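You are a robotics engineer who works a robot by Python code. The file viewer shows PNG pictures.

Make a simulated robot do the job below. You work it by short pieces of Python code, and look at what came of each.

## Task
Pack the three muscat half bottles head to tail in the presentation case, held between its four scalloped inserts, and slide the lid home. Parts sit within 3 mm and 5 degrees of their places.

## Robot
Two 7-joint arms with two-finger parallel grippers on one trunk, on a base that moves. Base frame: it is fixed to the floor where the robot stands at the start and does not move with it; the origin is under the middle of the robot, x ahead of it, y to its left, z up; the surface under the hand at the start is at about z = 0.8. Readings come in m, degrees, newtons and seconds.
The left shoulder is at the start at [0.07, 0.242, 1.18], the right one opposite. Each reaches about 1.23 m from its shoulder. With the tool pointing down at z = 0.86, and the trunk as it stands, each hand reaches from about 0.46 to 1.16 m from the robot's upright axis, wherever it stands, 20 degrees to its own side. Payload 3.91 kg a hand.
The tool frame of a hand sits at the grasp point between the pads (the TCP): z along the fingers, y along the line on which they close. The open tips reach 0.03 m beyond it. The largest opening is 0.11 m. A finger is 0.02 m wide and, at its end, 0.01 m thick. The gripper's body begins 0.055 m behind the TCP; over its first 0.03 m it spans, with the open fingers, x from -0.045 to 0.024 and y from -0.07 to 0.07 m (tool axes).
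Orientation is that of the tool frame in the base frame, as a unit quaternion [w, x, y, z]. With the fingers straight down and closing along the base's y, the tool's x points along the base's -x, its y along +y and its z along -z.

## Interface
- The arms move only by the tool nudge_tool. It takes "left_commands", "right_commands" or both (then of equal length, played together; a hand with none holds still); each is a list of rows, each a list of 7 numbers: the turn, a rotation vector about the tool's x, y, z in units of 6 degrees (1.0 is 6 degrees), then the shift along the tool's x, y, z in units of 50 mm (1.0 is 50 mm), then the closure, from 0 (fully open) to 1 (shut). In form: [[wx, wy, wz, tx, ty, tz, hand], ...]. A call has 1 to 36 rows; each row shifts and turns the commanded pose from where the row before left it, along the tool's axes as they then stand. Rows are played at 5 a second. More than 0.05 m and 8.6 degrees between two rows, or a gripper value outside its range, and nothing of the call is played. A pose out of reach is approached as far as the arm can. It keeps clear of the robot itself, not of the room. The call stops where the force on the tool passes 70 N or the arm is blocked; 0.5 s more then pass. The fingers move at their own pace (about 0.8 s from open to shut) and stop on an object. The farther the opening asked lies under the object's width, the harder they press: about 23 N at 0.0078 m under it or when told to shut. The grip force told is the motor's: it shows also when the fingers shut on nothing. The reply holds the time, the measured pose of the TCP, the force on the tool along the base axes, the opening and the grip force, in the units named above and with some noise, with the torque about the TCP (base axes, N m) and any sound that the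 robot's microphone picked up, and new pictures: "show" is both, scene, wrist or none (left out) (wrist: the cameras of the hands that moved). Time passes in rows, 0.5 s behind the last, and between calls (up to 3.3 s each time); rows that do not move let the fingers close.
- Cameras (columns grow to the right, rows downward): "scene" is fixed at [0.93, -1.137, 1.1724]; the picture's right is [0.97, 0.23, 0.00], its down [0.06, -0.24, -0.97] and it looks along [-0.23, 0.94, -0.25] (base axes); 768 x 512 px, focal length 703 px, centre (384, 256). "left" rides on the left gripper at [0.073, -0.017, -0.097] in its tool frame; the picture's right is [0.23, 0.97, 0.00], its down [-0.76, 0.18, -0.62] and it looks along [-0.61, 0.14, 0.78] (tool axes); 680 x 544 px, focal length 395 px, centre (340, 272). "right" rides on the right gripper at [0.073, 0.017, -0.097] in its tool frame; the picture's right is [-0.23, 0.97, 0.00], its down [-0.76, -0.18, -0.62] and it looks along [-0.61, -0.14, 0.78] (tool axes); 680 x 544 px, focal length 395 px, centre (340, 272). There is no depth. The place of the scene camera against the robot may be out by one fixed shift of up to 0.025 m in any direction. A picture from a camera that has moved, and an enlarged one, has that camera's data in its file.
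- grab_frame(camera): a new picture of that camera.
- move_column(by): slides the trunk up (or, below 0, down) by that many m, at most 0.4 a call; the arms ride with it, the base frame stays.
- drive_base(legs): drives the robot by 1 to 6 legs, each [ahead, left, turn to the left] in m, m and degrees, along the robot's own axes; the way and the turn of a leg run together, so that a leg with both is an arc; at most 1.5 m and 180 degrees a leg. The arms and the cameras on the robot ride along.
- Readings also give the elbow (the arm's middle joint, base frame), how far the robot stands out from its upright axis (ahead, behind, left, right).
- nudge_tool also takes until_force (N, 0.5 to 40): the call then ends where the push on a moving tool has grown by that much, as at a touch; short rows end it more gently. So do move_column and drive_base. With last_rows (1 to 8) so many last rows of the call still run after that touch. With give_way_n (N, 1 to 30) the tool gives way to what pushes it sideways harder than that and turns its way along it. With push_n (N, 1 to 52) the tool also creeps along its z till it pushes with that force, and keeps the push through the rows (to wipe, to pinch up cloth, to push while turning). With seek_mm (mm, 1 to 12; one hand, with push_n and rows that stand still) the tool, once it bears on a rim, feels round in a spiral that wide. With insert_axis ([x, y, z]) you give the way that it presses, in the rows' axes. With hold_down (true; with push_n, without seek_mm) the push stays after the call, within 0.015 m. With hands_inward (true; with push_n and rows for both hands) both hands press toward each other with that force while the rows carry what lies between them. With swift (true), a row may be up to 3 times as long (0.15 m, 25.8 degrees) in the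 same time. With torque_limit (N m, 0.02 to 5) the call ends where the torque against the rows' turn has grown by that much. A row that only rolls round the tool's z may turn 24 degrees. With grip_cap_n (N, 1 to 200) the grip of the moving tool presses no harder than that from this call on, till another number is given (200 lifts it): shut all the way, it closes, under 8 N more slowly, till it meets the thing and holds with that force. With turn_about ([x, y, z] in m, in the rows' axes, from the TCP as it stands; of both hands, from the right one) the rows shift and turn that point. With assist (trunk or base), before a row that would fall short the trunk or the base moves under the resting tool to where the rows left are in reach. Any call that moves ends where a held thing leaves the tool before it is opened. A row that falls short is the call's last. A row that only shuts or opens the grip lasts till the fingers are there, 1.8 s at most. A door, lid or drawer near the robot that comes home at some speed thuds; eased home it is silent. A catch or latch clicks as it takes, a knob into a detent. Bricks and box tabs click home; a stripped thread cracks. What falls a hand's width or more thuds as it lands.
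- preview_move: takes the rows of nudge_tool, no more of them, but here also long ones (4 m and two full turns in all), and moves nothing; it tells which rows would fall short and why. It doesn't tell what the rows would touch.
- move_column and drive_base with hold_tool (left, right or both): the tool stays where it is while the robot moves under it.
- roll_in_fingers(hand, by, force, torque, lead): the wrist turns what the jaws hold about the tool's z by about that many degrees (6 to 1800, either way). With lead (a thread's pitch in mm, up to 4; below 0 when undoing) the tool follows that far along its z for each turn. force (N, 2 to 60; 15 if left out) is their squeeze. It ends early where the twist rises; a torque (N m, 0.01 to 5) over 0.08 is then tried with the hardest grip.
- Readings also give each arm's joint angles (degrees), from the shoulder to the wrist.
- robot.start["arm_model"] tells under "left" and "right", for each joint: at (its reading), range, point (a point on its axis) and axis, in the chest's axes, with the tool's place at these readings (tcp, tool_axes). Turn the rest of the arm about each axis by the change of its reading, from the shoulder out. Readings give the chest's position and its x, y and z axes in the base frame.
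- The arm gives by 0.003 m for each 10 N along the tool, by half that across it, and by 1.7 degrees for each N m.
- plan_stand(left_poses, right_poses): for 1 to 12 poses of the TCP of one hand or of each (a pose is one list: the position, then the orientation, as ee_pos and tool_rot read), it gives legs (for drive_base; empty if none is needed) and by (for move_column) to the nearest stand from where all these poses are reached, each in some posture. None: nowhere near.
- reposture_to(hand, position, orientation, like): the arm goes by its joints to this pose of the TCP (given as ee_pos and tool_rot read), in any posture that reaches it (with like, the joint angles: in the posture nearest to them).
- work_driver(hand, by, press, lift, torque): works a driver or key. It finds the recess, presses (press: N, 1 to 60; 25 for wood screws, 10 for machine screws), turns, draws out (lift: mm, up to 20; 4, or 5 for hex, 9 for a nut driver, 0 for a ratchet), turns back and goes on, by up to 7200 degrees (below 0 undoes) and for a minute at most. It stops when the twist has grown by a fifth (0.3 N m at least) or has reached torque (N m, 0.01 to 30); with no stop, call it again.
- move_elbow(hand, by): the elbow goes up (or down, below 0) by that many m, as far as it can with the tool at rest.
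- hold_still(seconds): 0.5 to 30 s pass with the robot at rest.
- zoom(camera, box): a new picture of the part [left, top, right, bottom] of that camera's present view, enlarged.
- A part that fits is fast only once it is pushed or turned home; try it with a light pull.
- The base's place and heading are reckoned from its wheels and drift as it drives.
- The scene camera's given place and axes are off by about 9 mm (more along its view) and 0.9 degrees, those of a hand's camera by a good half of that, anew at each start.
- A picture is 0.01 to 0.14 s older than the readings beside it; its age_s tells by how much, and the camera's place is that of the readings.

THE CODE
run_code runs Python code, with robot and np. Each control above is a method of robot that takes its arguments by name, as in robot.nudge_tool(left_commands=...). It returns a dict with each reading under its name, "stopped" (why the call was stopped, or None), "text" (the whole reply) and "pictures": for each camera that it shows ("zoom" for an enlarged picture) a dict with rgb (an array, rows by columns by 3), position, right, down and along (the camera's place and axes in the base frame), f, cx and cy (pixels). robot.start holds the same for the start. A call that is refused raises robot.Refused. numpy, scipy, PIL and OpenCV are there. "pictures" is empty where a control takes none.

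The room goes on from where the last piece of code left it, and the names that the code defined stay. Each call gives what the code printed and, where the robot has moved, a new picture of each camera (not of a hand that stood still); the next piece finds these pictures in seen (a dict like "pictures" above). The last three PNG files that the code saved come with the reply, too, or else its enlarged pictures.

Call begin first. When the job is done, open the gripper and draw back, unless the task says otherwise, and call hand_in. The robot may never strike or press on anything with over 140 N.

Request:
begin()

```text
The code runs in /workdir/runs/start0.
clock: 0.0
left_ee_pos: [0.5927, 0.2442, 1.0913]
left_tool_rot: [-0.001, 0.0, 1.0, 0.0]
left_wrist_force: [0.0, 0.1, 0.4]
left_wrist_torque: [0.03, -0.02, -0.03]
left_gripper_width: 0.1101
left_gripper_force: 0.1
left_joint angles: [79.0, 57.4, -63.4, 128.1, -84.3, 107.1, -109.8]
left_elbow: [0.3865, 0.6791, 1.135]
right_ee_pos: [0.6885, -0.3215, 1.0638]
right_tool_rot: [-0.001, -0.001, 1.0, 0.001]
right_wrist_force: [-0.1, -0.7, -0.9]
right_wrist_torque: [0.02, -0.02, -0.01]
right_gripper_width: 0.11
right_gripper_force: 0.1
right_joint angles: [63.2, 54.3, -46.5, 115.6, -95.9, 115.1, -126.1]
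right_elbow: [0.3826, -0.6652, 1.0518]
trunk travel left (down, up): [-0.625, 0.315]
robot x, y, heading: [-0.0031, 0.0031, 0.0]
stands out: [0.754, 0.27, 0.769, 0.765]
chest position: [0.01, -0.0001, 1.1781]
chest axes: [[1.0, 0.0, -0.0085], [0.0, 1.0, 0.0002], [0.0085, -0.0002, 1.0]]
at 0 s; pictures: scene, right, left
```

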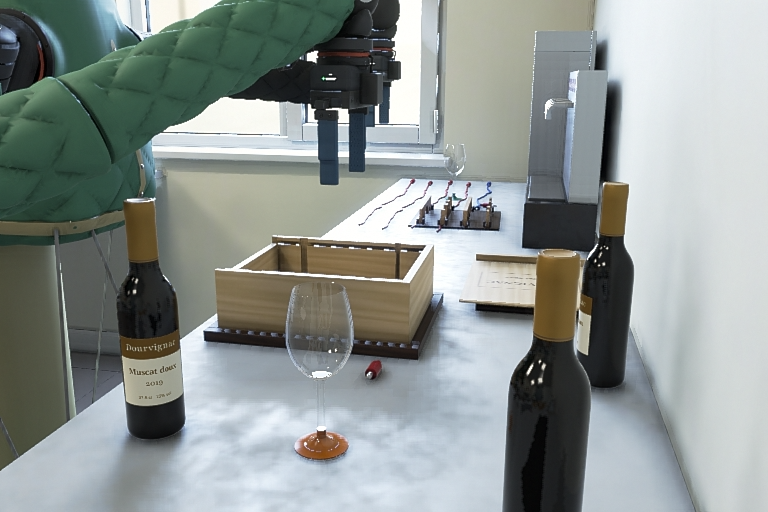

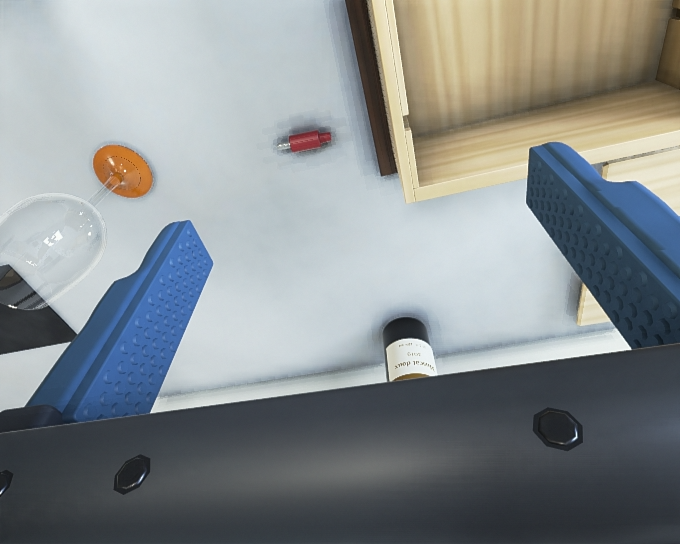

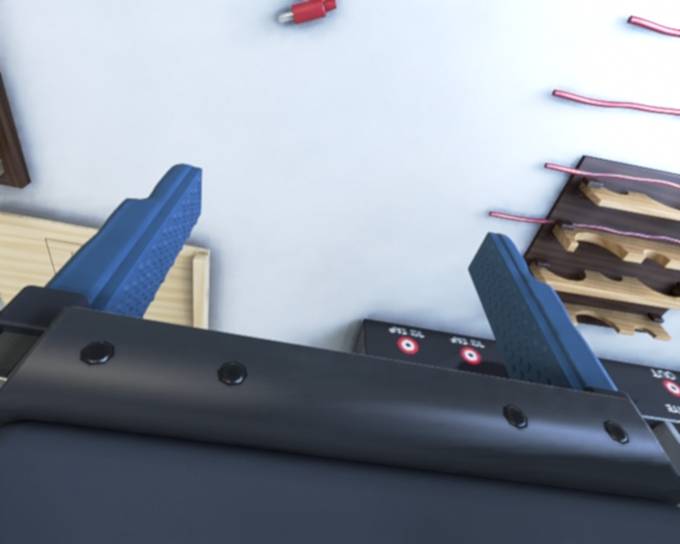

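```python
import numpy as np, cv2
from PIL import Image
print(robot.start.keys())
print(robot.start['text'])
for k,p in robot.start['pictures'].items():
    print(k,{a:(b if a!='rgb' else b.shape) for a,b in p.items()})
print(robot.start['arm_model'])
def save(p,name): Image.fromarray(p['rgb'] if isinstance(p,dict) else p).save(name)
z=robot.zoom(camera='scene',box=[190,210,460,390]); save(z['pictures']['zoom'],'z1.png')
z=robot.zoom(camera='scene',box=[350,150,530,270]); save(z['pictures']['zoom'],'z2.png')
z=robot.zoom(camera='scene',box=[440,220,620,340]); save(z['pictures']['zoom'],'z3.png')
print(z['text'])
```

```text
dict_keys(['stopped', 'text', 'clock', 'left_ee_pos', 'left_tool_rot', 'left_wrist_force', 'left_wrist_torque', 'left_gripper_width', 'left_gripper_force', 'left_joint angles', 'left_elbow', 'right_ee_pos', 'right_tool_rot', 'right_wrist_force', 'right_wrist_torque', 'right_gripper_width', 'right_gripper_force', 'right_joint angles', 'right_elbow', 'trunk travel left (down, up)', 'robot x, y, heading', 'stands out', 'chest position', 'chest axes', 'pictures', 'arm_model'])
clock: 0.0
left_ee_pos: [0.5927, 0.2442, 1.0913]
left_tool_rot: [-0.001, 0.0, 1.0, 0.0]
left_wrist_force: [0.0, 0.1, 0.4]
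left_wrist_torque: [0.03, -0.02, -0.03]
left_gripper_width: 0.1101
left_gripper_force: 0.1
left_joint angles: [79.0, 57.4, -63.4, 128.1, -84.3, 107.1, -109.8]
left_elbow: [0.3865, 0.6791, 1.135]
right_ee_pos: [0.6885, -0.3215, 1.0638]
right_tool_rot: [-0.001, -0.001, 1.0, 0.001]
right_wrist_force: [-0.1, -0.7, -0.9]
right_wrist_torque: [0.02, -0.02, -0.01]
right_gripper_width: 0.11
right_gripper_force: 0.1
right_joint angles: [63.2, 54.3, -46.5, 115.6, -95.9, 115.1, -126.1]
right_elbow: [0.3826, -0.6652, 1.0518]
trunk travel left (down, up): [-0.625, 0.315]
robot x, y, heading: [-0.0031, 0.0031, 0.0]
stands out: [0.754, 0.27, 0.769, 0.765]
chest position: [0.01, -0.0001, 1.1781]
chest axes: [[1.0, 0.0, -0.0085], [0.0, 1.0, 0.0002], [0.0085, -0.0002, 1.0]]
scene {'position': array([ 0.93  , -1.137 ,  1.1724]), 'right': array([0.9724, 0.2335, 0.    ]), 'down': array([ 0.0582, -0.2424, -0.9684]), 'along': array([-0.2261,  0.9417, -0.2493]), 'f': 703.4, 'cx': 384.0, 'cy': 256.0, 'age_s': 0.115, 'rgb': (512, 768, 3)}
right {'position': array([ 0.6141, -0.3032,  1.1628]), 'right': array([ 0.2275,  0.9738, -0.0011]), 'down': array([ 0.7616, -0.1772,  0.6234]), 'along': array([ 0.6069, -0.1426, -0.7819]), 'f': 395.0, 'cx': 340.0, 'cy': 272.0, 'age_s': 0.119, 'rgb': (544, 680, 3)}
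left {'position': array([0.5202, 0.2267, 1.1887]), 'right': array([-0.2272,  0.9739,  0.0011]), 'down': array([0.7626, 0.1773, 0.6221]), 'along': array([ 0.6056,  0.1421, -0.7829]), 'f': 395.0, 'cx': 340.0, 'cy': 272.0, 'age_s': 0.104, 'rgb': (544, 680, 3)}
{'left': {'at': [79.0, 57.37, -63.44, 128.12, -84.34, 107.06, -109.8], 'range': [[-66.0, 170.0], [-23.0, 147.0], [-147.0, 147.0], [2.0, 144.0], [-164.0, 164.0], [-115.0, 115.0], [-172.0, 172.0]], 'point': [[0.0599, 0.1561, 0.0012], [0.0599, 0.2427, 0.0012], [0.1459, 0.3793, -0.0148], [0.3771, 0.6803, -0.0408], [0.4625, 0.5502, 0.0109], [0.571, 0.2449, 0.1123], [0.5719, 0.2449, 0.0573]], 'axis': [[0.0, -1.0, 0.0002], [0.1824, 0.0002, 0.9832], [-0.5301, -0.8422, 0.0985], [0.207, -0.2412, -0.9481], [-0.3197, 0.8992, -0.2986], [0.9405, 0.3394, 0.015], [-0.0159, 0.0, 0.9999]], 'slides': [False, False, False, False, False, False, False], 'tcp': [0.5741, 0.2449, -0.0777], 'tool_axes': [[-0.9999, -0.0007, -0.0159], [-0.0007, 1.0, 0.0], [0.0159, 0.0, -0.9999]]}, 'right': {'at': [63.2, 54.34, -46.49, 115.6, -95.89, 115.12, -126.05], 'range': [[-66.0, 170.0], [-23.0, 147.0], [-147.0, 147.0], [2.0, 144.0], [-164.0, 164.0], [-115.0, 115.0], [-172.0, 172.0]], 'point': [[0.0599, -0.1557, 0.0013], [0.0599, -0.2423, 0.0013], [0.1447, -0.3741, -0.0406], [0.3734, -0.666, -0.1252], [0.4883, -0.5694, -0.059], [0.6668, -0.3208, 0.0878], [0.6677, -0.3209, 0.0328]], 'axis': [[0.0, -1.0, 0.0002], [-0.4433, -0.0002, -0.8964], [0.5226, -0.8125, -0.2583], [-0.1799, -0.4012, 0.8981], [0.5258, 0.7324, 0.4325], [-0.8085, 0.5884, -0.0134], [0.0161, -0.0006, -0.9999]], 'slides': [False, False, False, False, False, False, False], 'tcp': [0.6699, -0.3209, -0.1022], 'tool_axes': [[-0.9999, -0.0002, -0.0161], [-0.0002, 1.0, -0.0007], [0.0161, -0.0006, -0.9999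]]}}
4.27 times; it has an f, cx and cy of its own
at 0 s; pictures: z1.png, z2.png, z3.png
```

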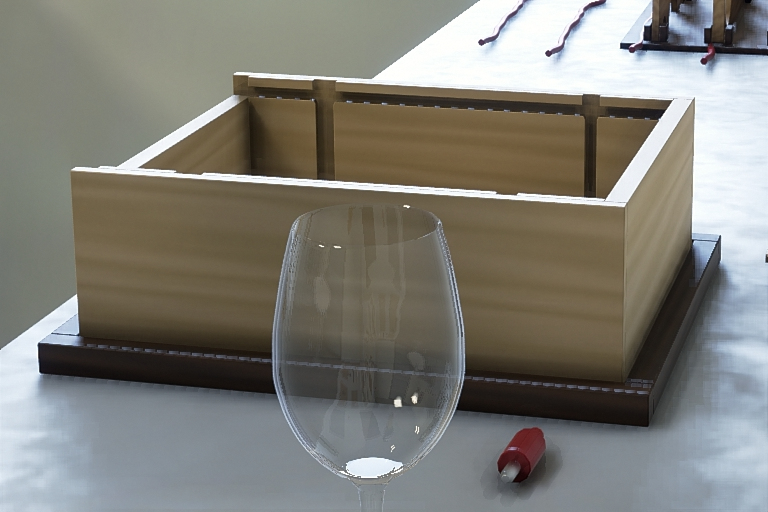

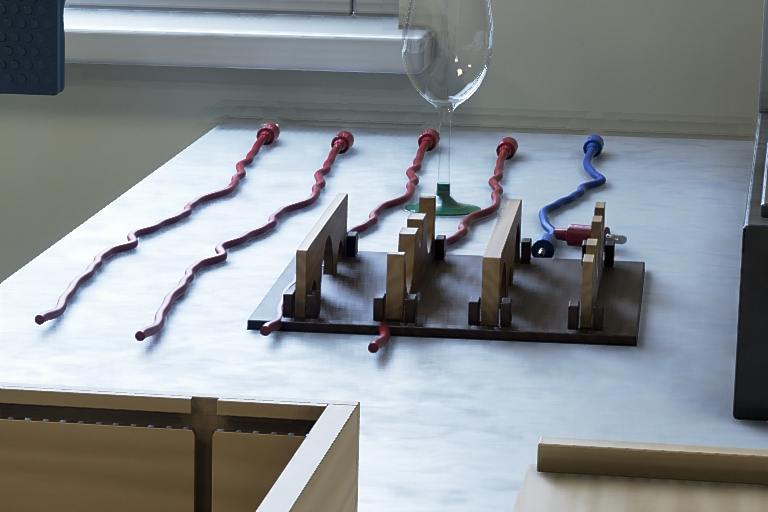

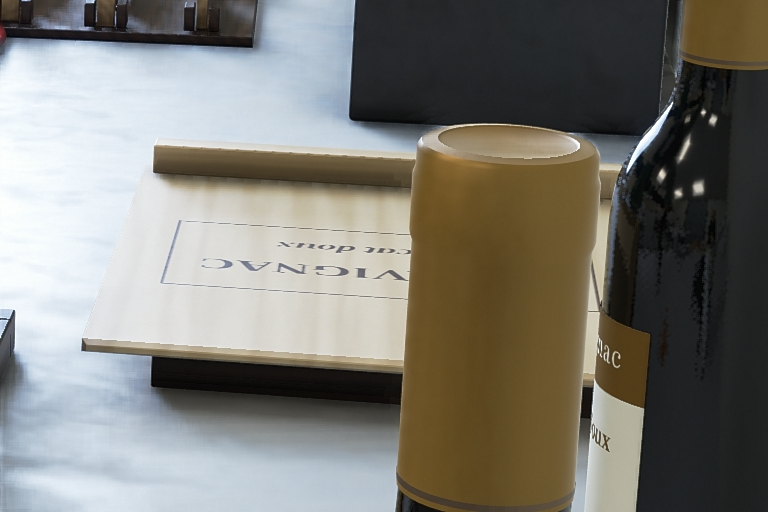

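```python
from scipy.spatial.transform import Rotation as Rot
import pickle, os
S=dict(robot.start)
def upd(r):
    for k,v in r.items():
        if k not in('pictures',): S[k]=v
    return r
def q2R(q): return Rot.from_quat([q[1],q[2],q[3],q[0]]).as_matrix()
def R2q(R):
    q=Rot.from_matrix(R).as_quat(); return [q[3],q[0],q[1],q[2]]
def pose(h): return np.array(S[h+'_ee_pos'],float), q2R(S[h+'_tool_rot'])
def ray(p,u,v):
    d=np.array(p['along'])+(u-p['cx'])/p['f']*np.array(p['right'])+(v-p['cy'])/p['f']*np.array(p['down'])
    return np.array(p['position']),d/np.linalg.norm(d)
def onz(p,u,v,z):
    o,d=ray(p,u,v); return o+d*(z-o[2])/d[2]
def proj(p,X):
    X=np.array(X,float)-p['position']; z=X@p['along']
    return np.stack([p['cx']+p['f']*(X@p['right'])/z,p['cy']+p['f']*(X@p['down'])/z],-1)
def tri(obs):
    A=np.zeros((3,3));b=np.zeros(3);rs=[]
    for p,u,v in obs:
        o,d=ray(p,u,v);M=np.eye(3)-np.outer(d,d);A+=M;b+=M@o;rs.append((o,M))
    X=np.linalg.solve(A,b)
    return X,[round(float(np.linalg.norm(M@(X-o))*1000),1) for o,M in rs]
np.set_printoptions(precision=4,suppress=True,linewidth=160)
P0=robot.start['pictures']
sc=P0['scene']
for n,(u,v) in dict(b1=(155,428),glass=(321,445),b2=(603,380),baseFL=(204,341),baseFR=(418,360),baseBR=(443,303),rackFL=(408,227),rackFR=(499,231),lidblk=(475,311),tap=(522,248),plug=(373,374),tabedge1=(0,470),tabedge2=(400,179),wall=(695,510),wall2=(625,320)).items():
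    print(n,onz(sc,u,v,0.8))
r=P0['right']
for n,(u,v) in dict(glass=(123,171),b2=(405,335),plug=(305,141),base=(381,176)).items(): print(n,onz(r,u,v,0.8))
print(tri([(sc,321,445),(r,123,171)]),tri([(sc,373,370),(r,308,141)]),tri([(sc,410,282),(r,406,202)]))
l=P0['left']
for n,(u,v) in dict(base=(28,186),rack=(584,156),lid=(208,250),plug=(310,10)).items(): print(n,onz(l,u,v,0.8))
```

```text
b1 [ 0.5252 -0.5192  0.8   ]
glass [ 0.7125 -0.5116  0.8   ]
b2 [ 1.0071 -0.2755  0.8   ]
baseFL [ 0.4543 -0.2702  0.8   ]
baseFR [ 0.7682 -0.2668  0.8   ]
baseBR [ 0.7632 -0.0162  0.8   ]
rackFL [0.5826 0.5699 0.8   ]
rackFR [0.8101 0.5761 0.8   ]
lidblk [ 0.8203 -0.0451  0.8   ]
tap [0.8738 0.4106 0.8   ]
plug [ 0.7206 -0.3254  0.8   ]
tabedge1 [ 0.4239 -0.63    0.8   ]
tabedge2 [0.3833 1.3932 0.8   ]
wall [ 1.0698 -0.5418  0.8   ]
wall2 [ 1.054  -0.0337  0.8   ]
glass [ 0.7249 -0.547   0.8   ]
b2 [ 1.0211 -0.3088  0.8   ]
plug [ 0.7367 -0.3656  0.8   ]
base [ 0.7872 -0.3026  0.8   ]
(array([ 0.7208, -0.5369,  0.8149]), [0.5, 0.5]) (array([ 0.7298, -0.3596,  0.8211]), [0.4, 0.4]) (array([ 0.7586, -0.2881,  0.9141]), [2.2, 2.2])
base [ 0.782  -0.0548  0.8   ]
rack [0.6174 0.5053 0.8   ]
lid [0.8239 0.1349 0.8   ]
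plug [0.5582 0.2106 0.8   ]
at 0 s; pictures: none, as the robot has not moved
```

```python
G={'left':0.0,'right':0.0}
RD=np.array([[-1,0,0],[0,1,0],[0,0,-1.]])
def Rz(a): return Rot.from_euler('z',a,degrees=True).as_matrix()
def Ry(a): return Rot.from_euler('y',a,degrees=True).as_matrix()
def Rx(a): return Rot.from_euler('x',a,degrees=True).as_matrix()
def mkrows(p0,R0,wps,g,step=0.04,rstep=7.0,n=None):
    rows=[];p=np.array(p0,float);R=R0
    for (p1,R1) in wps:
        p1=np.array(p1,float)
        if R1 is None:R1=R
        rv=Rot.from_matrix(R.T@R1).as_rotvec()
        k=n or max(1,int(np.ceil(max(np.linalg.norm(p1-p)/step,np.degrees(np.linalg.norm(rv))/rstep)-1e-6)))
        dp=(p1-p)/k; dR=Rot.from_rotvec(rv/k).as_matrix()
        for i in range(k):
            rows.append([*(np.degrees(rv/k)/6),*(R.T@dp/0.05),g]); R=R@dR
        p=p1
    return [[float(x) for x in r] for r in rows]
def brief(h,r=None):
    p,R=pose(h)
    e=Rot.from_matrix(R@RD.T).as_rotvec(degrees=True)
    print(h,'t',S['clock'],'p',p,'rv',e.round(2),'F',S[h+'_wrist_force'],'T',S[h+'_wrist_torque'],'w',S[h+'_gripper_width'],'gf',S[h+'_gripper_force'],'STOP:%s'%r['stopped'] if r and r['stopped'] else '')
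STD=set(robot.start.keys())
def extra(r):
    for ln in r['text'].split('\n'):
        if ln.split(':')[0] not in STD: print('  >',ln)
def path(h,wps,g=None,step=0.04,rstep=7.0,settle=0,quiet=False,**kw):
    if g is not None:G[h]=g
    p,R=pose(h)
    rows=mkrows(p,R,wps,G[h],step,rstep)+[[0,0,0,0,0,0,G[h]]]*settle
    for i in range(0,len(rows),36):
        r=upd(robot.nudge_tool(**{h+'_commands':rows[i:i+36]},**kw))
        if not quiet or r['stopped']: extra(r)
        if r['stopped']:break
    if not quiet or r['stopped']: brief(h,r)
    return r
def go(h,p=None,R=None,**kw):
    if p is None:p=pose(h)[0]
    return path(h,[(p,R)],**kw)
def rel(h,d,**kw): return go(h,pose(h)[0]+np.array(d),None,**kw)
def prev(h,wps):
    p,R=pose(h); rows=mkrows(p,R,wps,G[h],n=1)
    r=robot.preview_move(**{h+'_commands':rows}); print(r['text']); return r
def grip(h,g,n=1,**kw):
    G[h]=g; r=upd(robot.nudge_tool(**{h+'_commands':[[0,0,0,0,0,0,g]]*n},**kw)); extra(r); brief(h,r); return r
PICS={}
def snap(c,name=None):
    p=robot.grab_frame(camera=c)['pictures'][c]
    if name: PICS[name]=p; save(p,name+'.png')
    if c!='scene': p['tool']=pose(c)
    return p
def zoom(c,box,name):
    p=robot.zoom(camera=c,box=[int(b) for b in box])['pictures']['zoom']; PICS[name]=p; save(p,name+'.png')
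    if c!='scene': p['tool']=pose(c)
    return p
r=path('right',[([0.6885,-0.3215,1.2],RD),([0.55,-0.17,1.2],RD)])
print(r['text'])
r=path('left',[([0.5927,0.2442,1.2],RD),([0.58,0.50,1.15],RD)])
```

```text
> right joints allow a turn about the tool's z of: [280.0, -70.0]
right t 3.1 p [ 0.5483 -0.1678  1.2007] rv [-0.34  0.   -0.11] F [0.0, 0.0, -0.1] T [-0.02, -0.01, 0.01] w 0.11 gf 0.0 
clock: 3.1
left_ee_pos: [0.5933, 0.2455, 1.0912]
left_tool_rot: [-0.001, 0.0, 1.0, 0.0]
left_wrist_force: [0.8, 0.5, -0.1]
left_wrist_torque: [0.0, -0.03, -0.02]
left_gripper_width: 0.1101
left_gripper_force: 0.1
left_joint angles: [78.9, 57.5, -63.7, 128.2, -84.5, 106.9, -109.8]
left_elbow: [0.3826, 0.6833, 1.139]
right_ee_pos: [0.5483, -0.1678, 1.2007]
right_tool_rot: [0.0, 0.001, 1.0, -0.003]
right_wrist_force: [0.0, 0.0, -0.1]
right_wrist_torque: [-0.02, -0.01, 0.01]
right_gripper_width: 0.11
right_gripper_force: 0.0
right_joint angles: [101.3, 50.9, -74.8, 128.7, -69.5, 103.9, -98.8]
right_elbow: [0.4326, -0.6403, 1.266]
right joints allow a turn about the tool's z of: [280.0, -70.0]
trunk travel left (down, up): [-0.625, 0.315]
robot x, y, heading: [-0.0031, 0.0031, 0.0]
stands out: [0.65, 0.27, 0.77, 0.726]
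chest position: [0.0102, 0.0016, 1.1819]
chest axes: [[1.0, 0.0001, -0.0084], [-0.0001, 1.0, -0.0006], [0.0084, 0.0006, 1.0]]
  > left joints allow a turn about the tool's z of: [30.0, -310.0]
left t 6.3 p [0.5776 0.5003 1.1483] rv [0.   0.11 0.  ] F [0.3, -0.8, 0.6] T [0.03, -0.02, -0.03] w 0.1101 gf 0.0
at 6 s; pictures: scene, right, left
```

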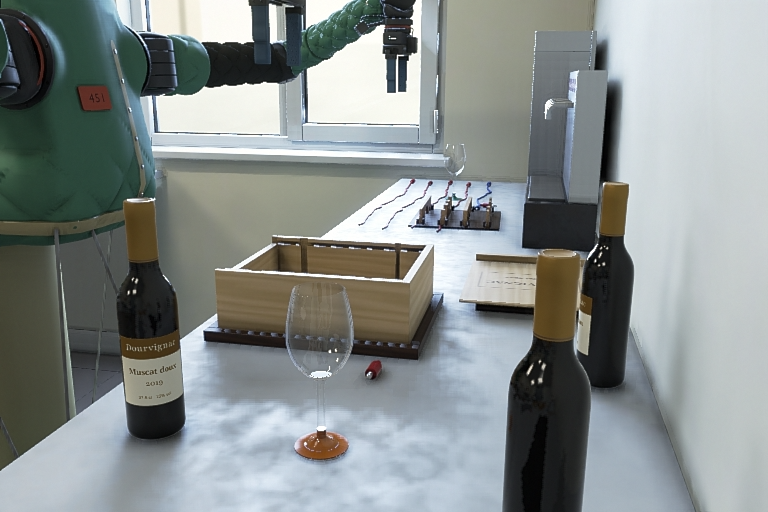

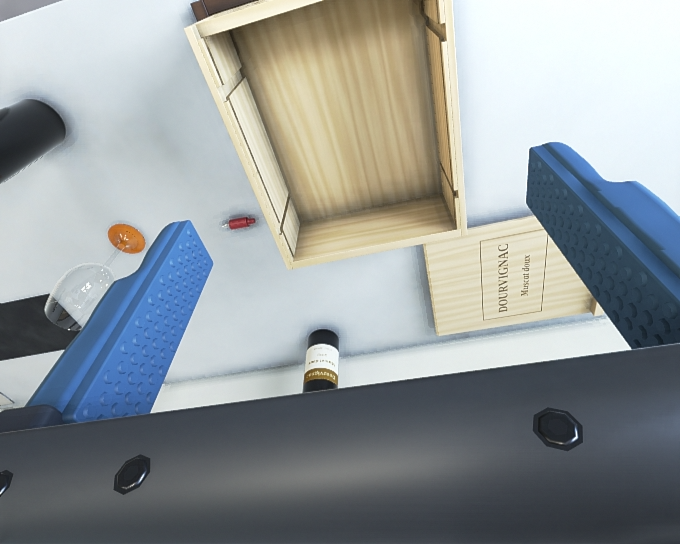

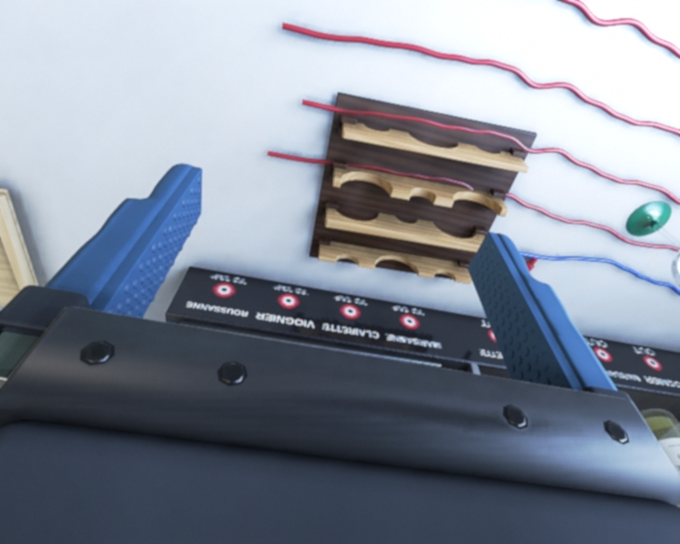

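```python
snap('right','R1');snap('left','L1')
zoom('left',[290,70,550,300],'L1z')
zoom('right',[170,0,490,280],'R1z')
zoom('right',[400,190,620,350],'R1z2')
```

```text
at 6 s; pictures: L1z.png, R1z.png, R1z2.png
```

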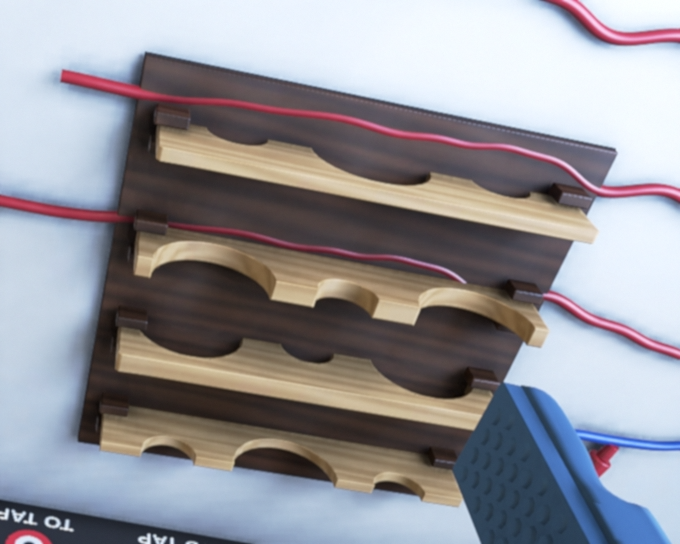

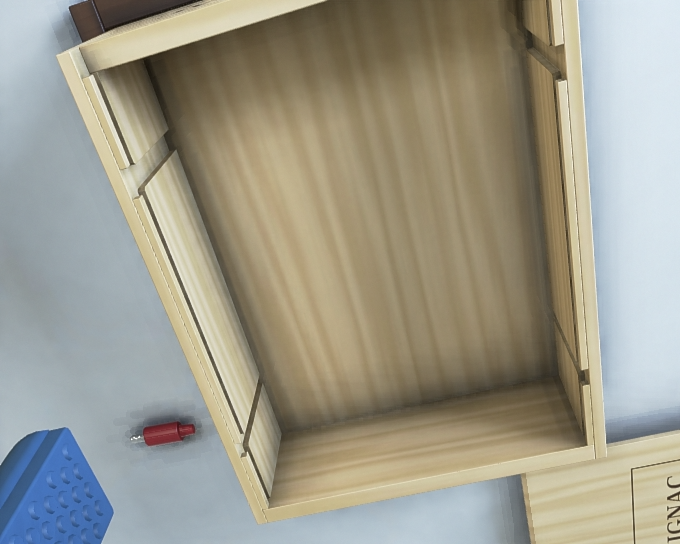

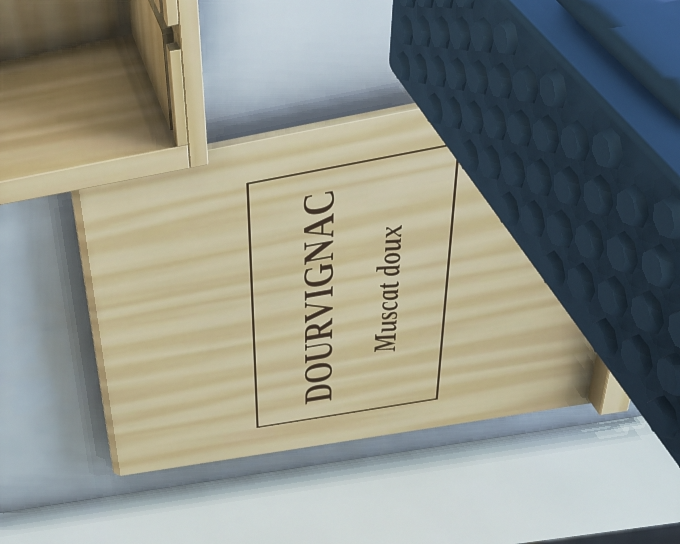

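```python
import time
VIEWS=[]
def view(h,name):
    r=upd(robot.hold_still(seconds=0.5))
    p=robot.grab_frame(camera=h)['pictures'][h]; p['tool']=pose(h); p['hand']=h; p['name']=name
    PICS[name]=p; VIEWS.append(p)
    # double resolution mosaic
    big=np.zeros((1088,1360,3),np.uint8)
    for (a,b) in [(0,0),(340,0),(0,272),(340,272)]:
        z=robot.zoom(camera=h,box=[a,b,a+340,b+272])['pictures']['zoom']
        big[2*b:2*b+544,2*a:2*a+680]=z['rgb']
        if a==0 and b==0: zz=z
    q=dict(zz); q['rgb']=big; q['tool']=pose(h); q['hand']=h; q['name']=name
    p['big']=q
    return p
t=time.time()
p=view('right','r0'); print(time.time()-t, {k:v for k,v in p['big'].items() if k!='rgb'})
go('right',[0.50,-0.17,1.12],Ry(15)@RD); p=view('right','r1'); save(p['big'],'a.png')
print(time.time()-t)
```

```text
5.5170440673828125 {'position': array([ 0.4752, -0.1501,  1.2982]), 'right': array([ 0.2273,  0.9738, -0.0056]), 'down': array([ 0.762 , -0.1743,  0.6236]), 'along': array([ 0.6064, -0.146 , -0.7817]), 'f': 790.1, 'cx': 680.0, 'cy': 544.0, 'age_s': 0.105, 'tool': (array([ 0.5482, -0.1673,  1.2008]), array([[-1.   ,  0.002, -0.   ],
       [ 0.002,  1.   , -0.006],
       [-0.   , -0.006, -1.   ]])), 'hand': 'right', 'name': 'r0'}
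  > right joints allow a turn about the tool's z of: [300.0, -80.0]
right t 7.9 p [ 0.5019 -0.1731  1.1199] rv [ 0.23 15.06  0.  ] F [-0.2, 0.2, -0.5] T [0.0, -0.01, 0.01] w 0.11 gf 0.0 
13.246352672576904
at 8 s; pictures: scene, right, a.png
```

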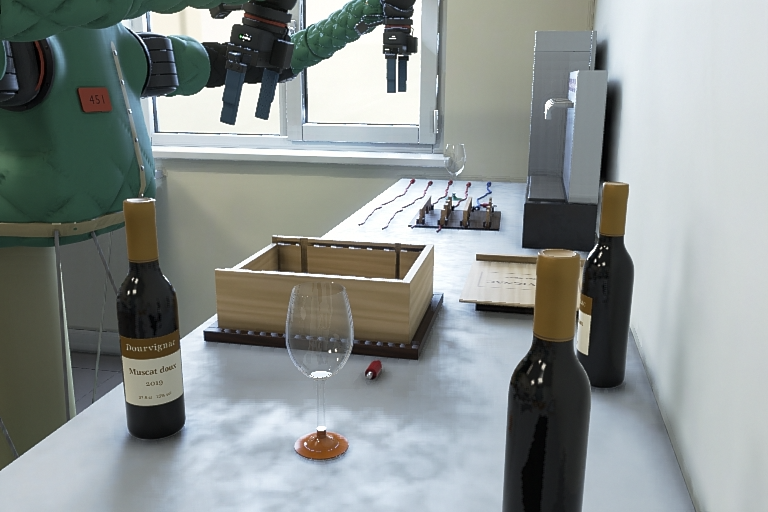

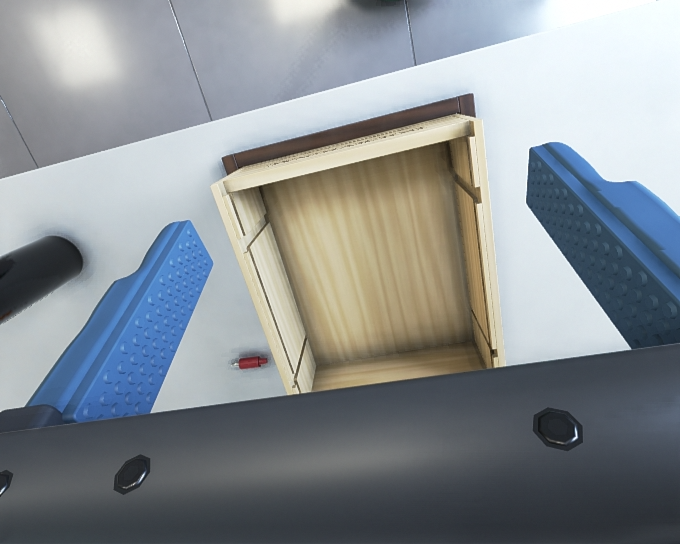

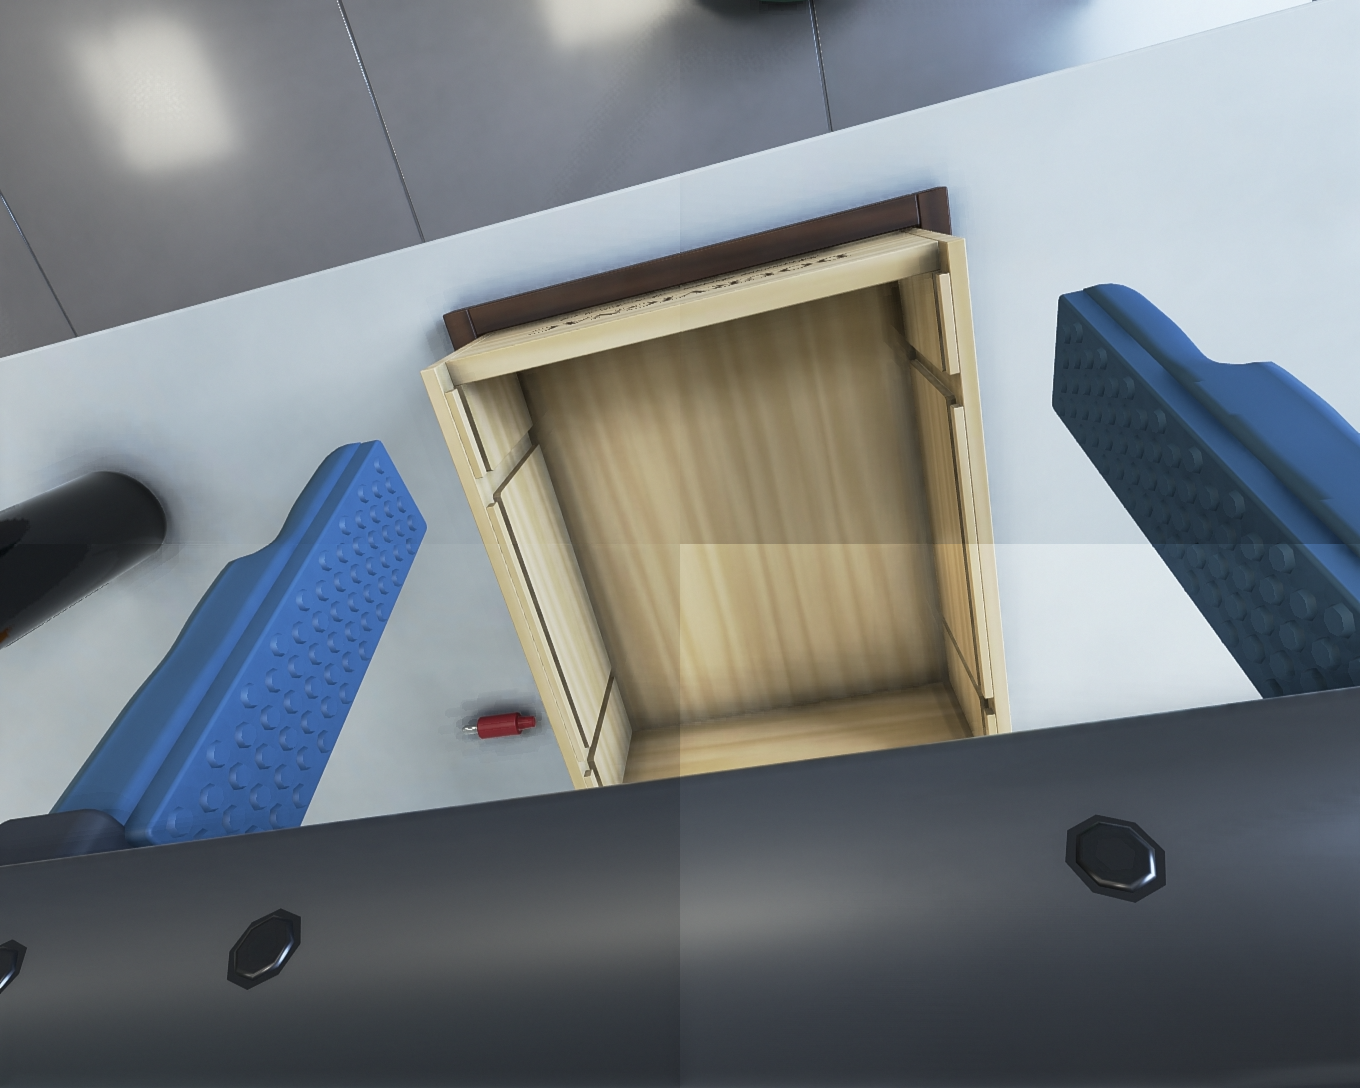

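```python
r=prev('right',[([0.62,-0.05,1.12],Rz(-90)@RD)]); print(r.keys())
go('right',[0.62,-0.08,1.12],Rz(-90)@RD); p=view('right','r2'); save(p['big'],'a.png'); print(S['right_elbow'],S['right_joint angles'])
go('right',[0.64,-0.24,1.14],Rz(55)@RD); p=view('right','r3'); save(p['big'],'b.png'); print(S['right_elbow'],S['right_joint angles'])
go('right',[0.76,-0.04,1.14],Rz(10)@RD); p=view('right','r4'); save(p['big'],'c.png'); print(S['right_elbow'],S['right_joint angles'])
```

```text
every row is in reach
dict_keys(['stopped', 'text', 'every row is in reach', 'pictures'])
  > right joints allow a turn about the tool's z of: [210.0, -160.0]
right t 11.4 p [ 0.6177 -0.0784  1.1205] rv [  0.25  -0.   -90.  ] F [0.2, 0.5, 0.7] T [0.01, -0.01, -0.02] w 0.11 gf 0.0 
[0.4923, -0.5681, 1.2844] [103.5, 40.8, -89.4, 121.3, -76.9, 92.4, -9.1]
  > right joints allow a turn about the tool's z of: [340.0, 0.0]
right t 17.1 p [ 0.6413 -0.2404  1.142 ] rv [-0.36  0.   55.03] F [0.2, 0.3, 0.4] T [-0.01, 0.0, 0.0] w 0.11 gf 0.0 
[0.4012, -0.6719, 1.2274] [96.7, 56.1, -79.3, 120.5, -78.9, 101.9, -169.2]
  > right joints allow a turn about the tool's z of: [300.0, -50.0]
right t 19.5 p [ 0.762  -0.0407  1.1413] rv [0.   0.11 9.98] F [0.2, -1.1, 0.4] T [0.0, 0.01, 0.02] w 0.11 gf 0.1 
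[0.5436, -0.4943, 1.263] [99.0, 31.5, -84.6, 100.1, -80.9, 98.1, -120.5]
at 20 s; pictures: scene, right, a.png, b.png, c.png
```

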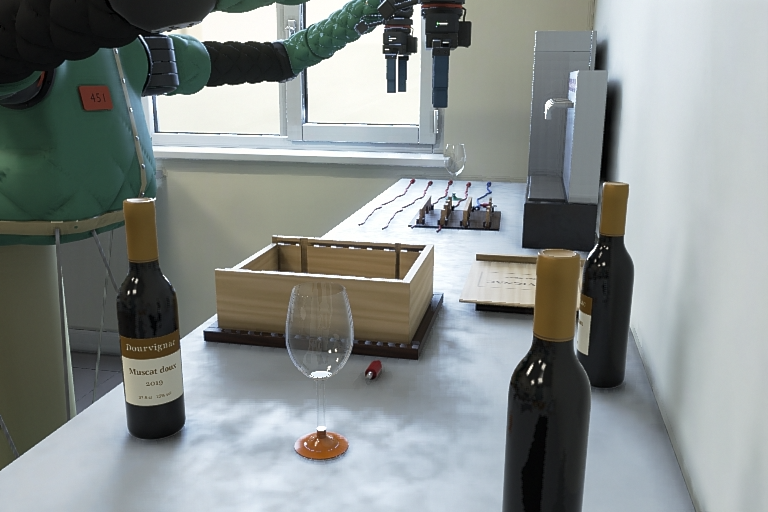

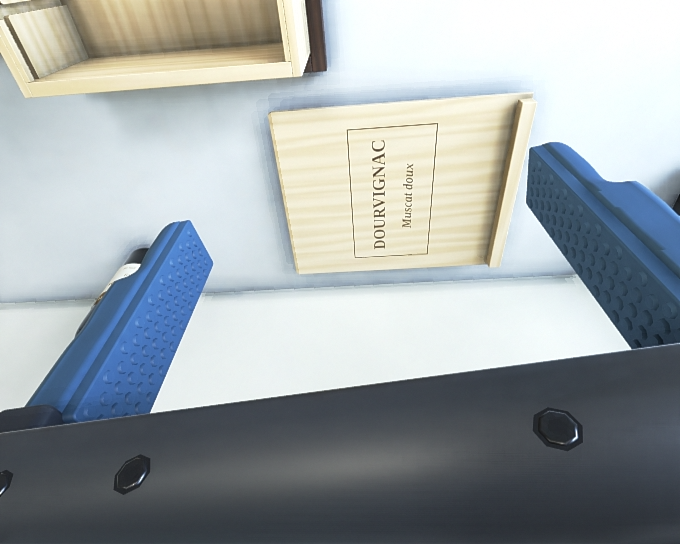

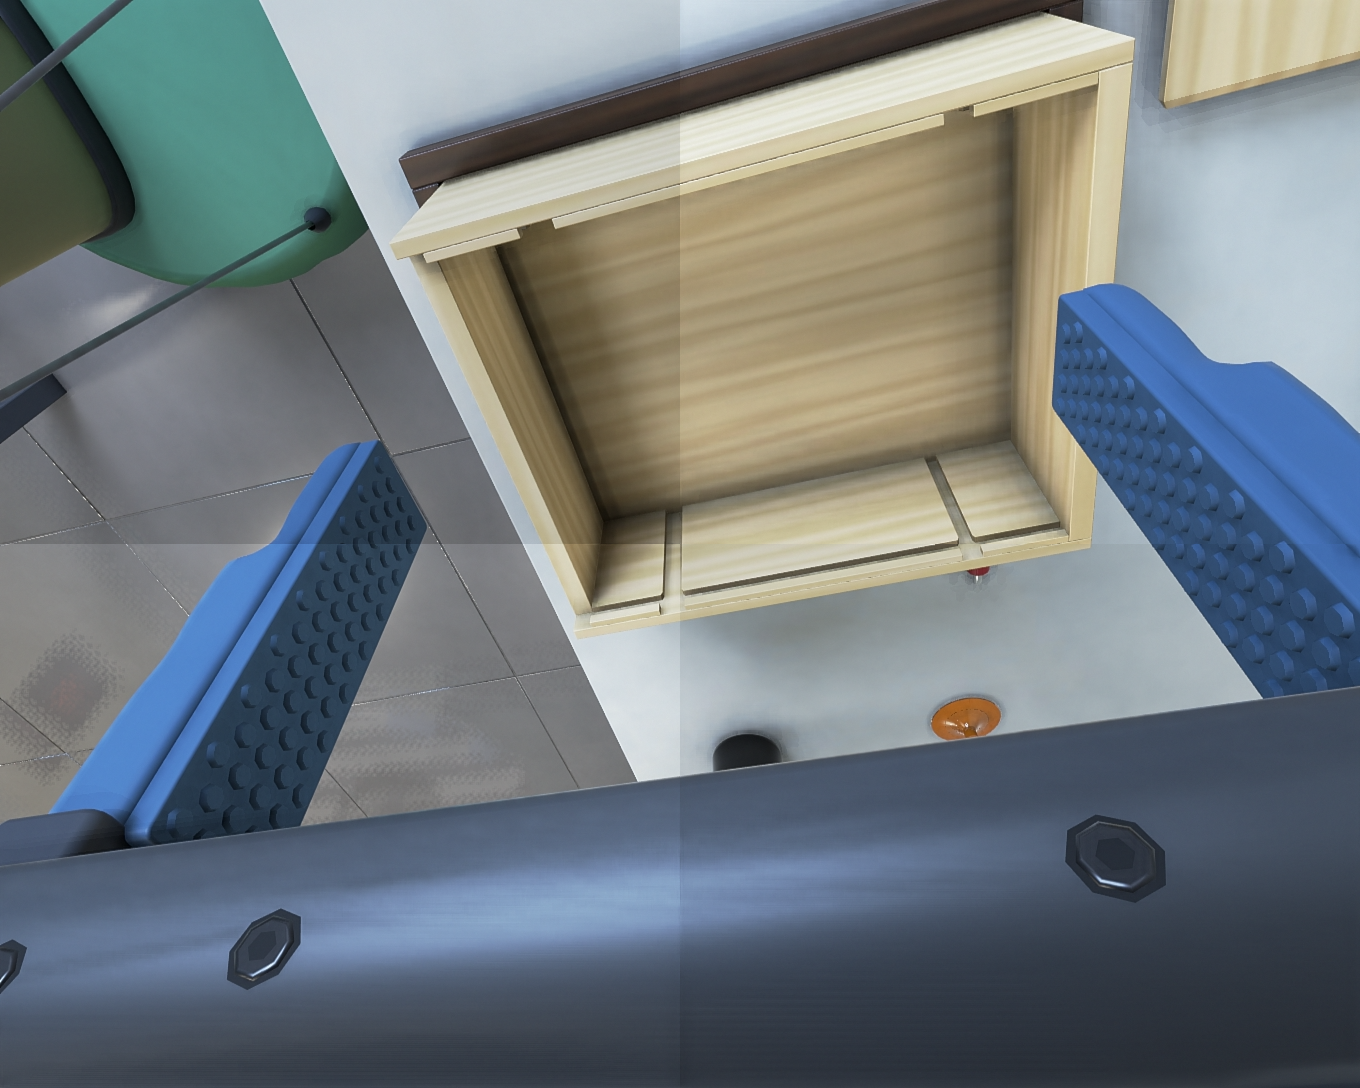

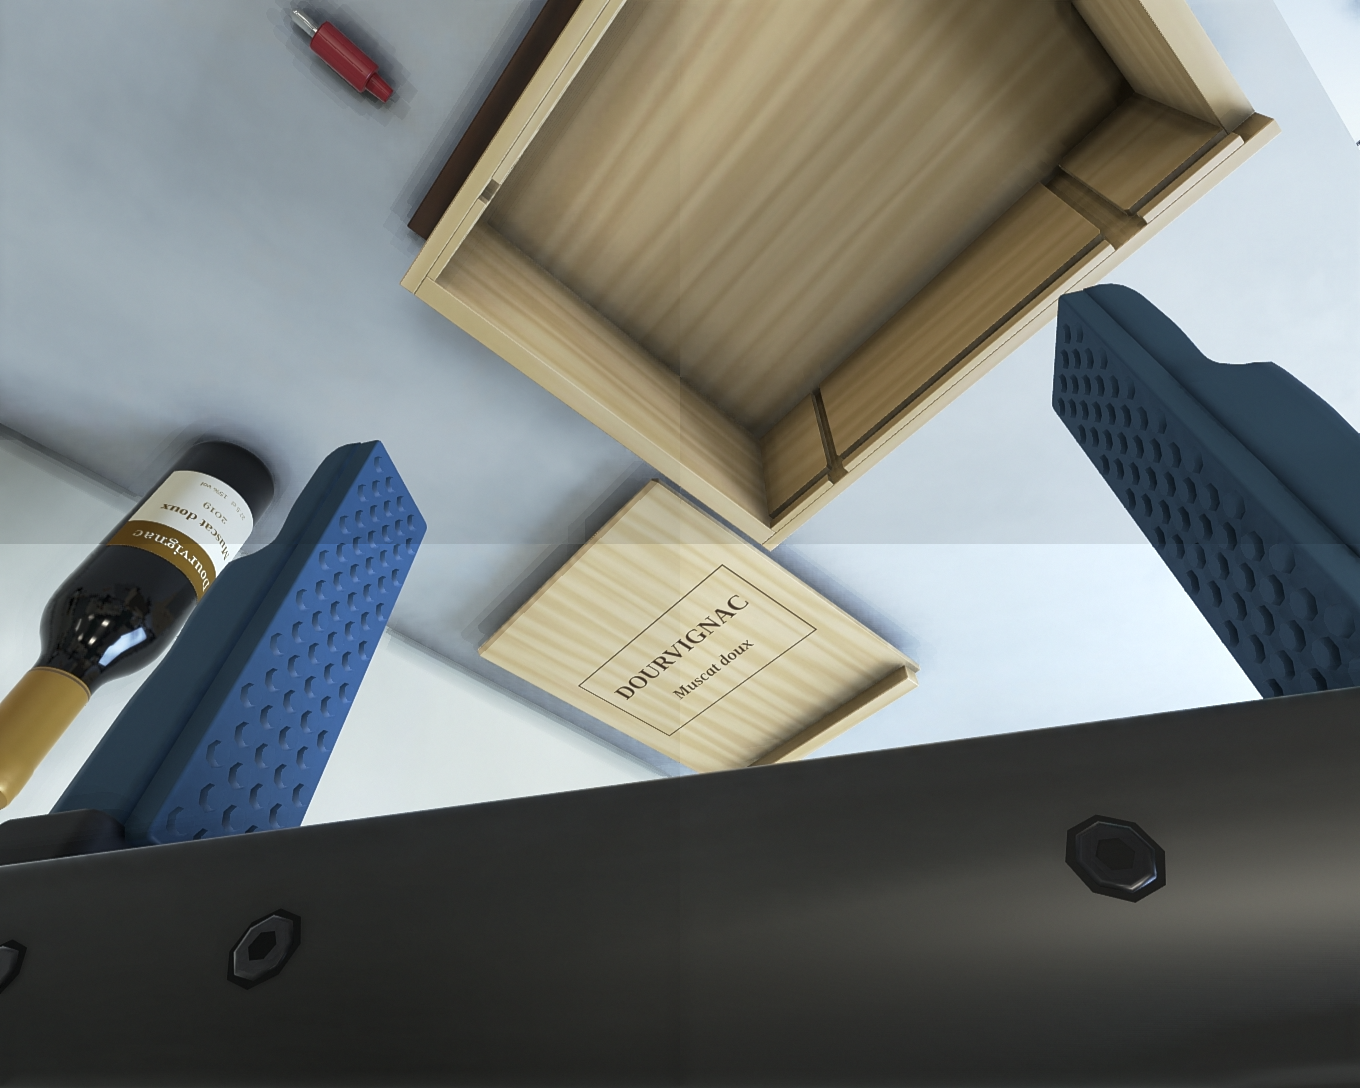

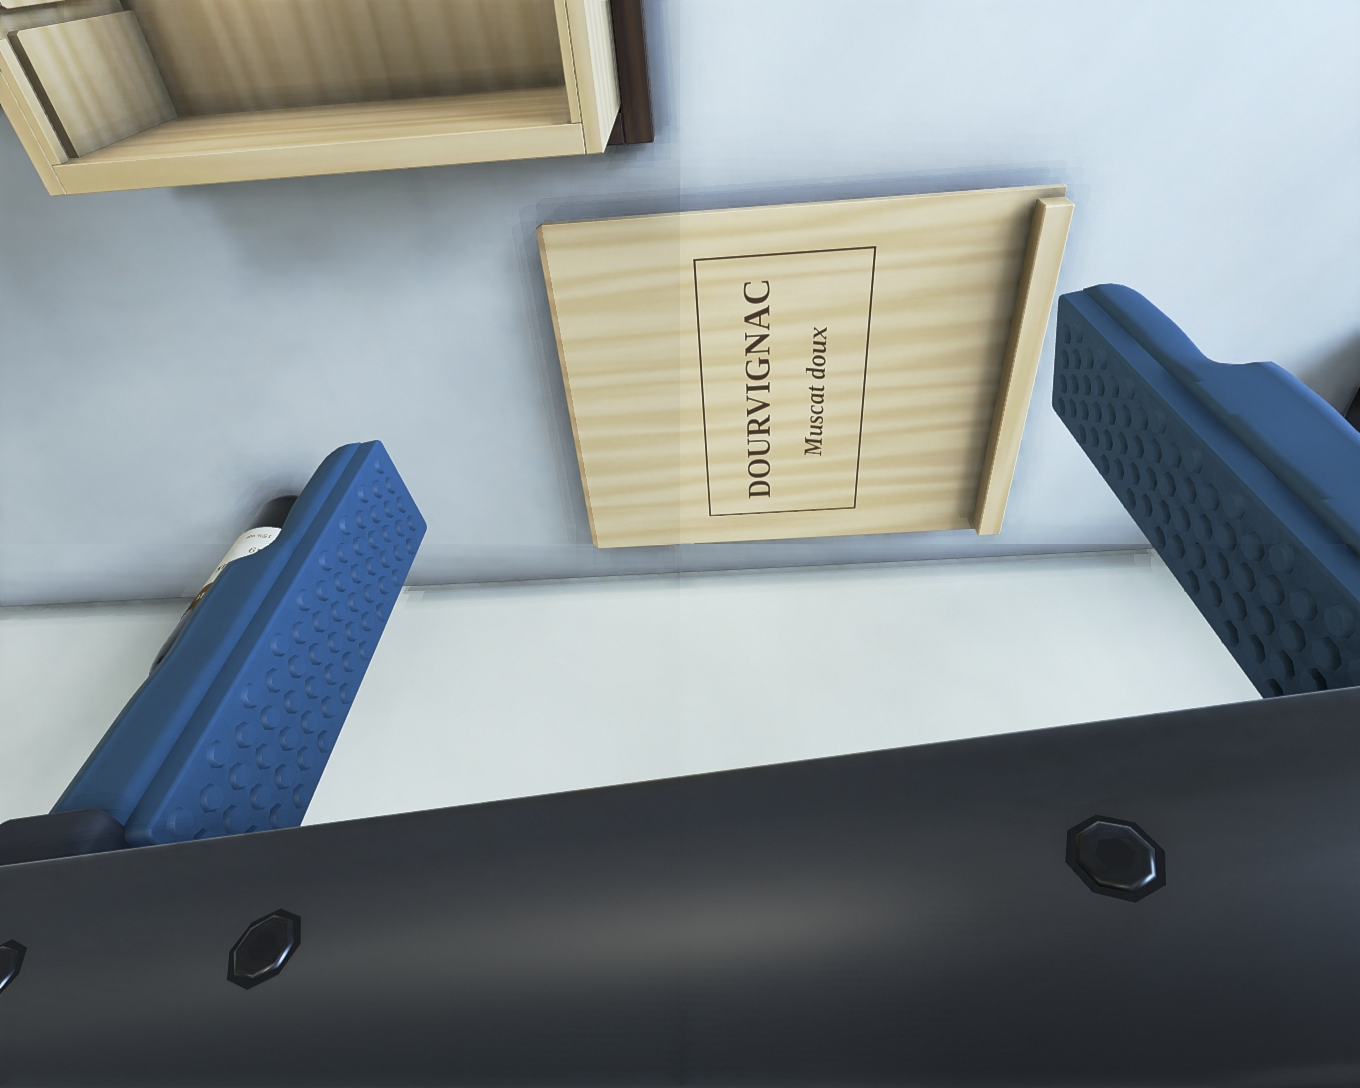

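```python
go('right',[0.70,-0.15,1.12],Rz(-175)@RD); p=view('right','r5'); save(p['big'],'a.png'); print(S['right_elbow'],S['right_joint angles'])
go('right',[0.60,-0.13,1.09],Rz(-40)@Ry(-5)@RD); p=view('right','r6'); save(p['big'],'b.png'); print(S['right_elbow'],S['right_joint angles'])
save(PICS['r0']['big'],'c.png')
```

```text
> right hand out of reach, approached as far as the arm can: row 8 (row 8: joint 7 at its end (1 is at the shoulder); short by 0.002 m and 4.0 degrees)
  > right joints allow a turn about the tool's z of: [340.0, 0.0]
right t 22.1 p [ 0.7407 -0.0733  1.1362] rv [ 0.48  0.   62.52] F [-0.5, -0.8, 0.0] T [0.0, -0.02, 0.0] w 0.11 gf 0.0 
[0.5394, -0.5171, 1.1875] [89.5, 34.1, -72.9, 104.3, -86.2, 105.9, -171.9]
  > right joints allow a turn about the tool's z of: [230.0, -110.0]
right t 26.1 p [ 0.5996 -0.1299  1.0903] rv [ -1.87  -4.92 -40.51] F [0.3, 0.3, -0.8] T [0.03, 0.0, -0.02] w 0.11 gf 0.1 
[0.4723, -0.6046, 1.2071] [93.1, 45.7, -80.1, 126.9, -85.7, 101.1, -58.3]
at 27 s; pictures: scene, right, a.png, b.png, c.png
```

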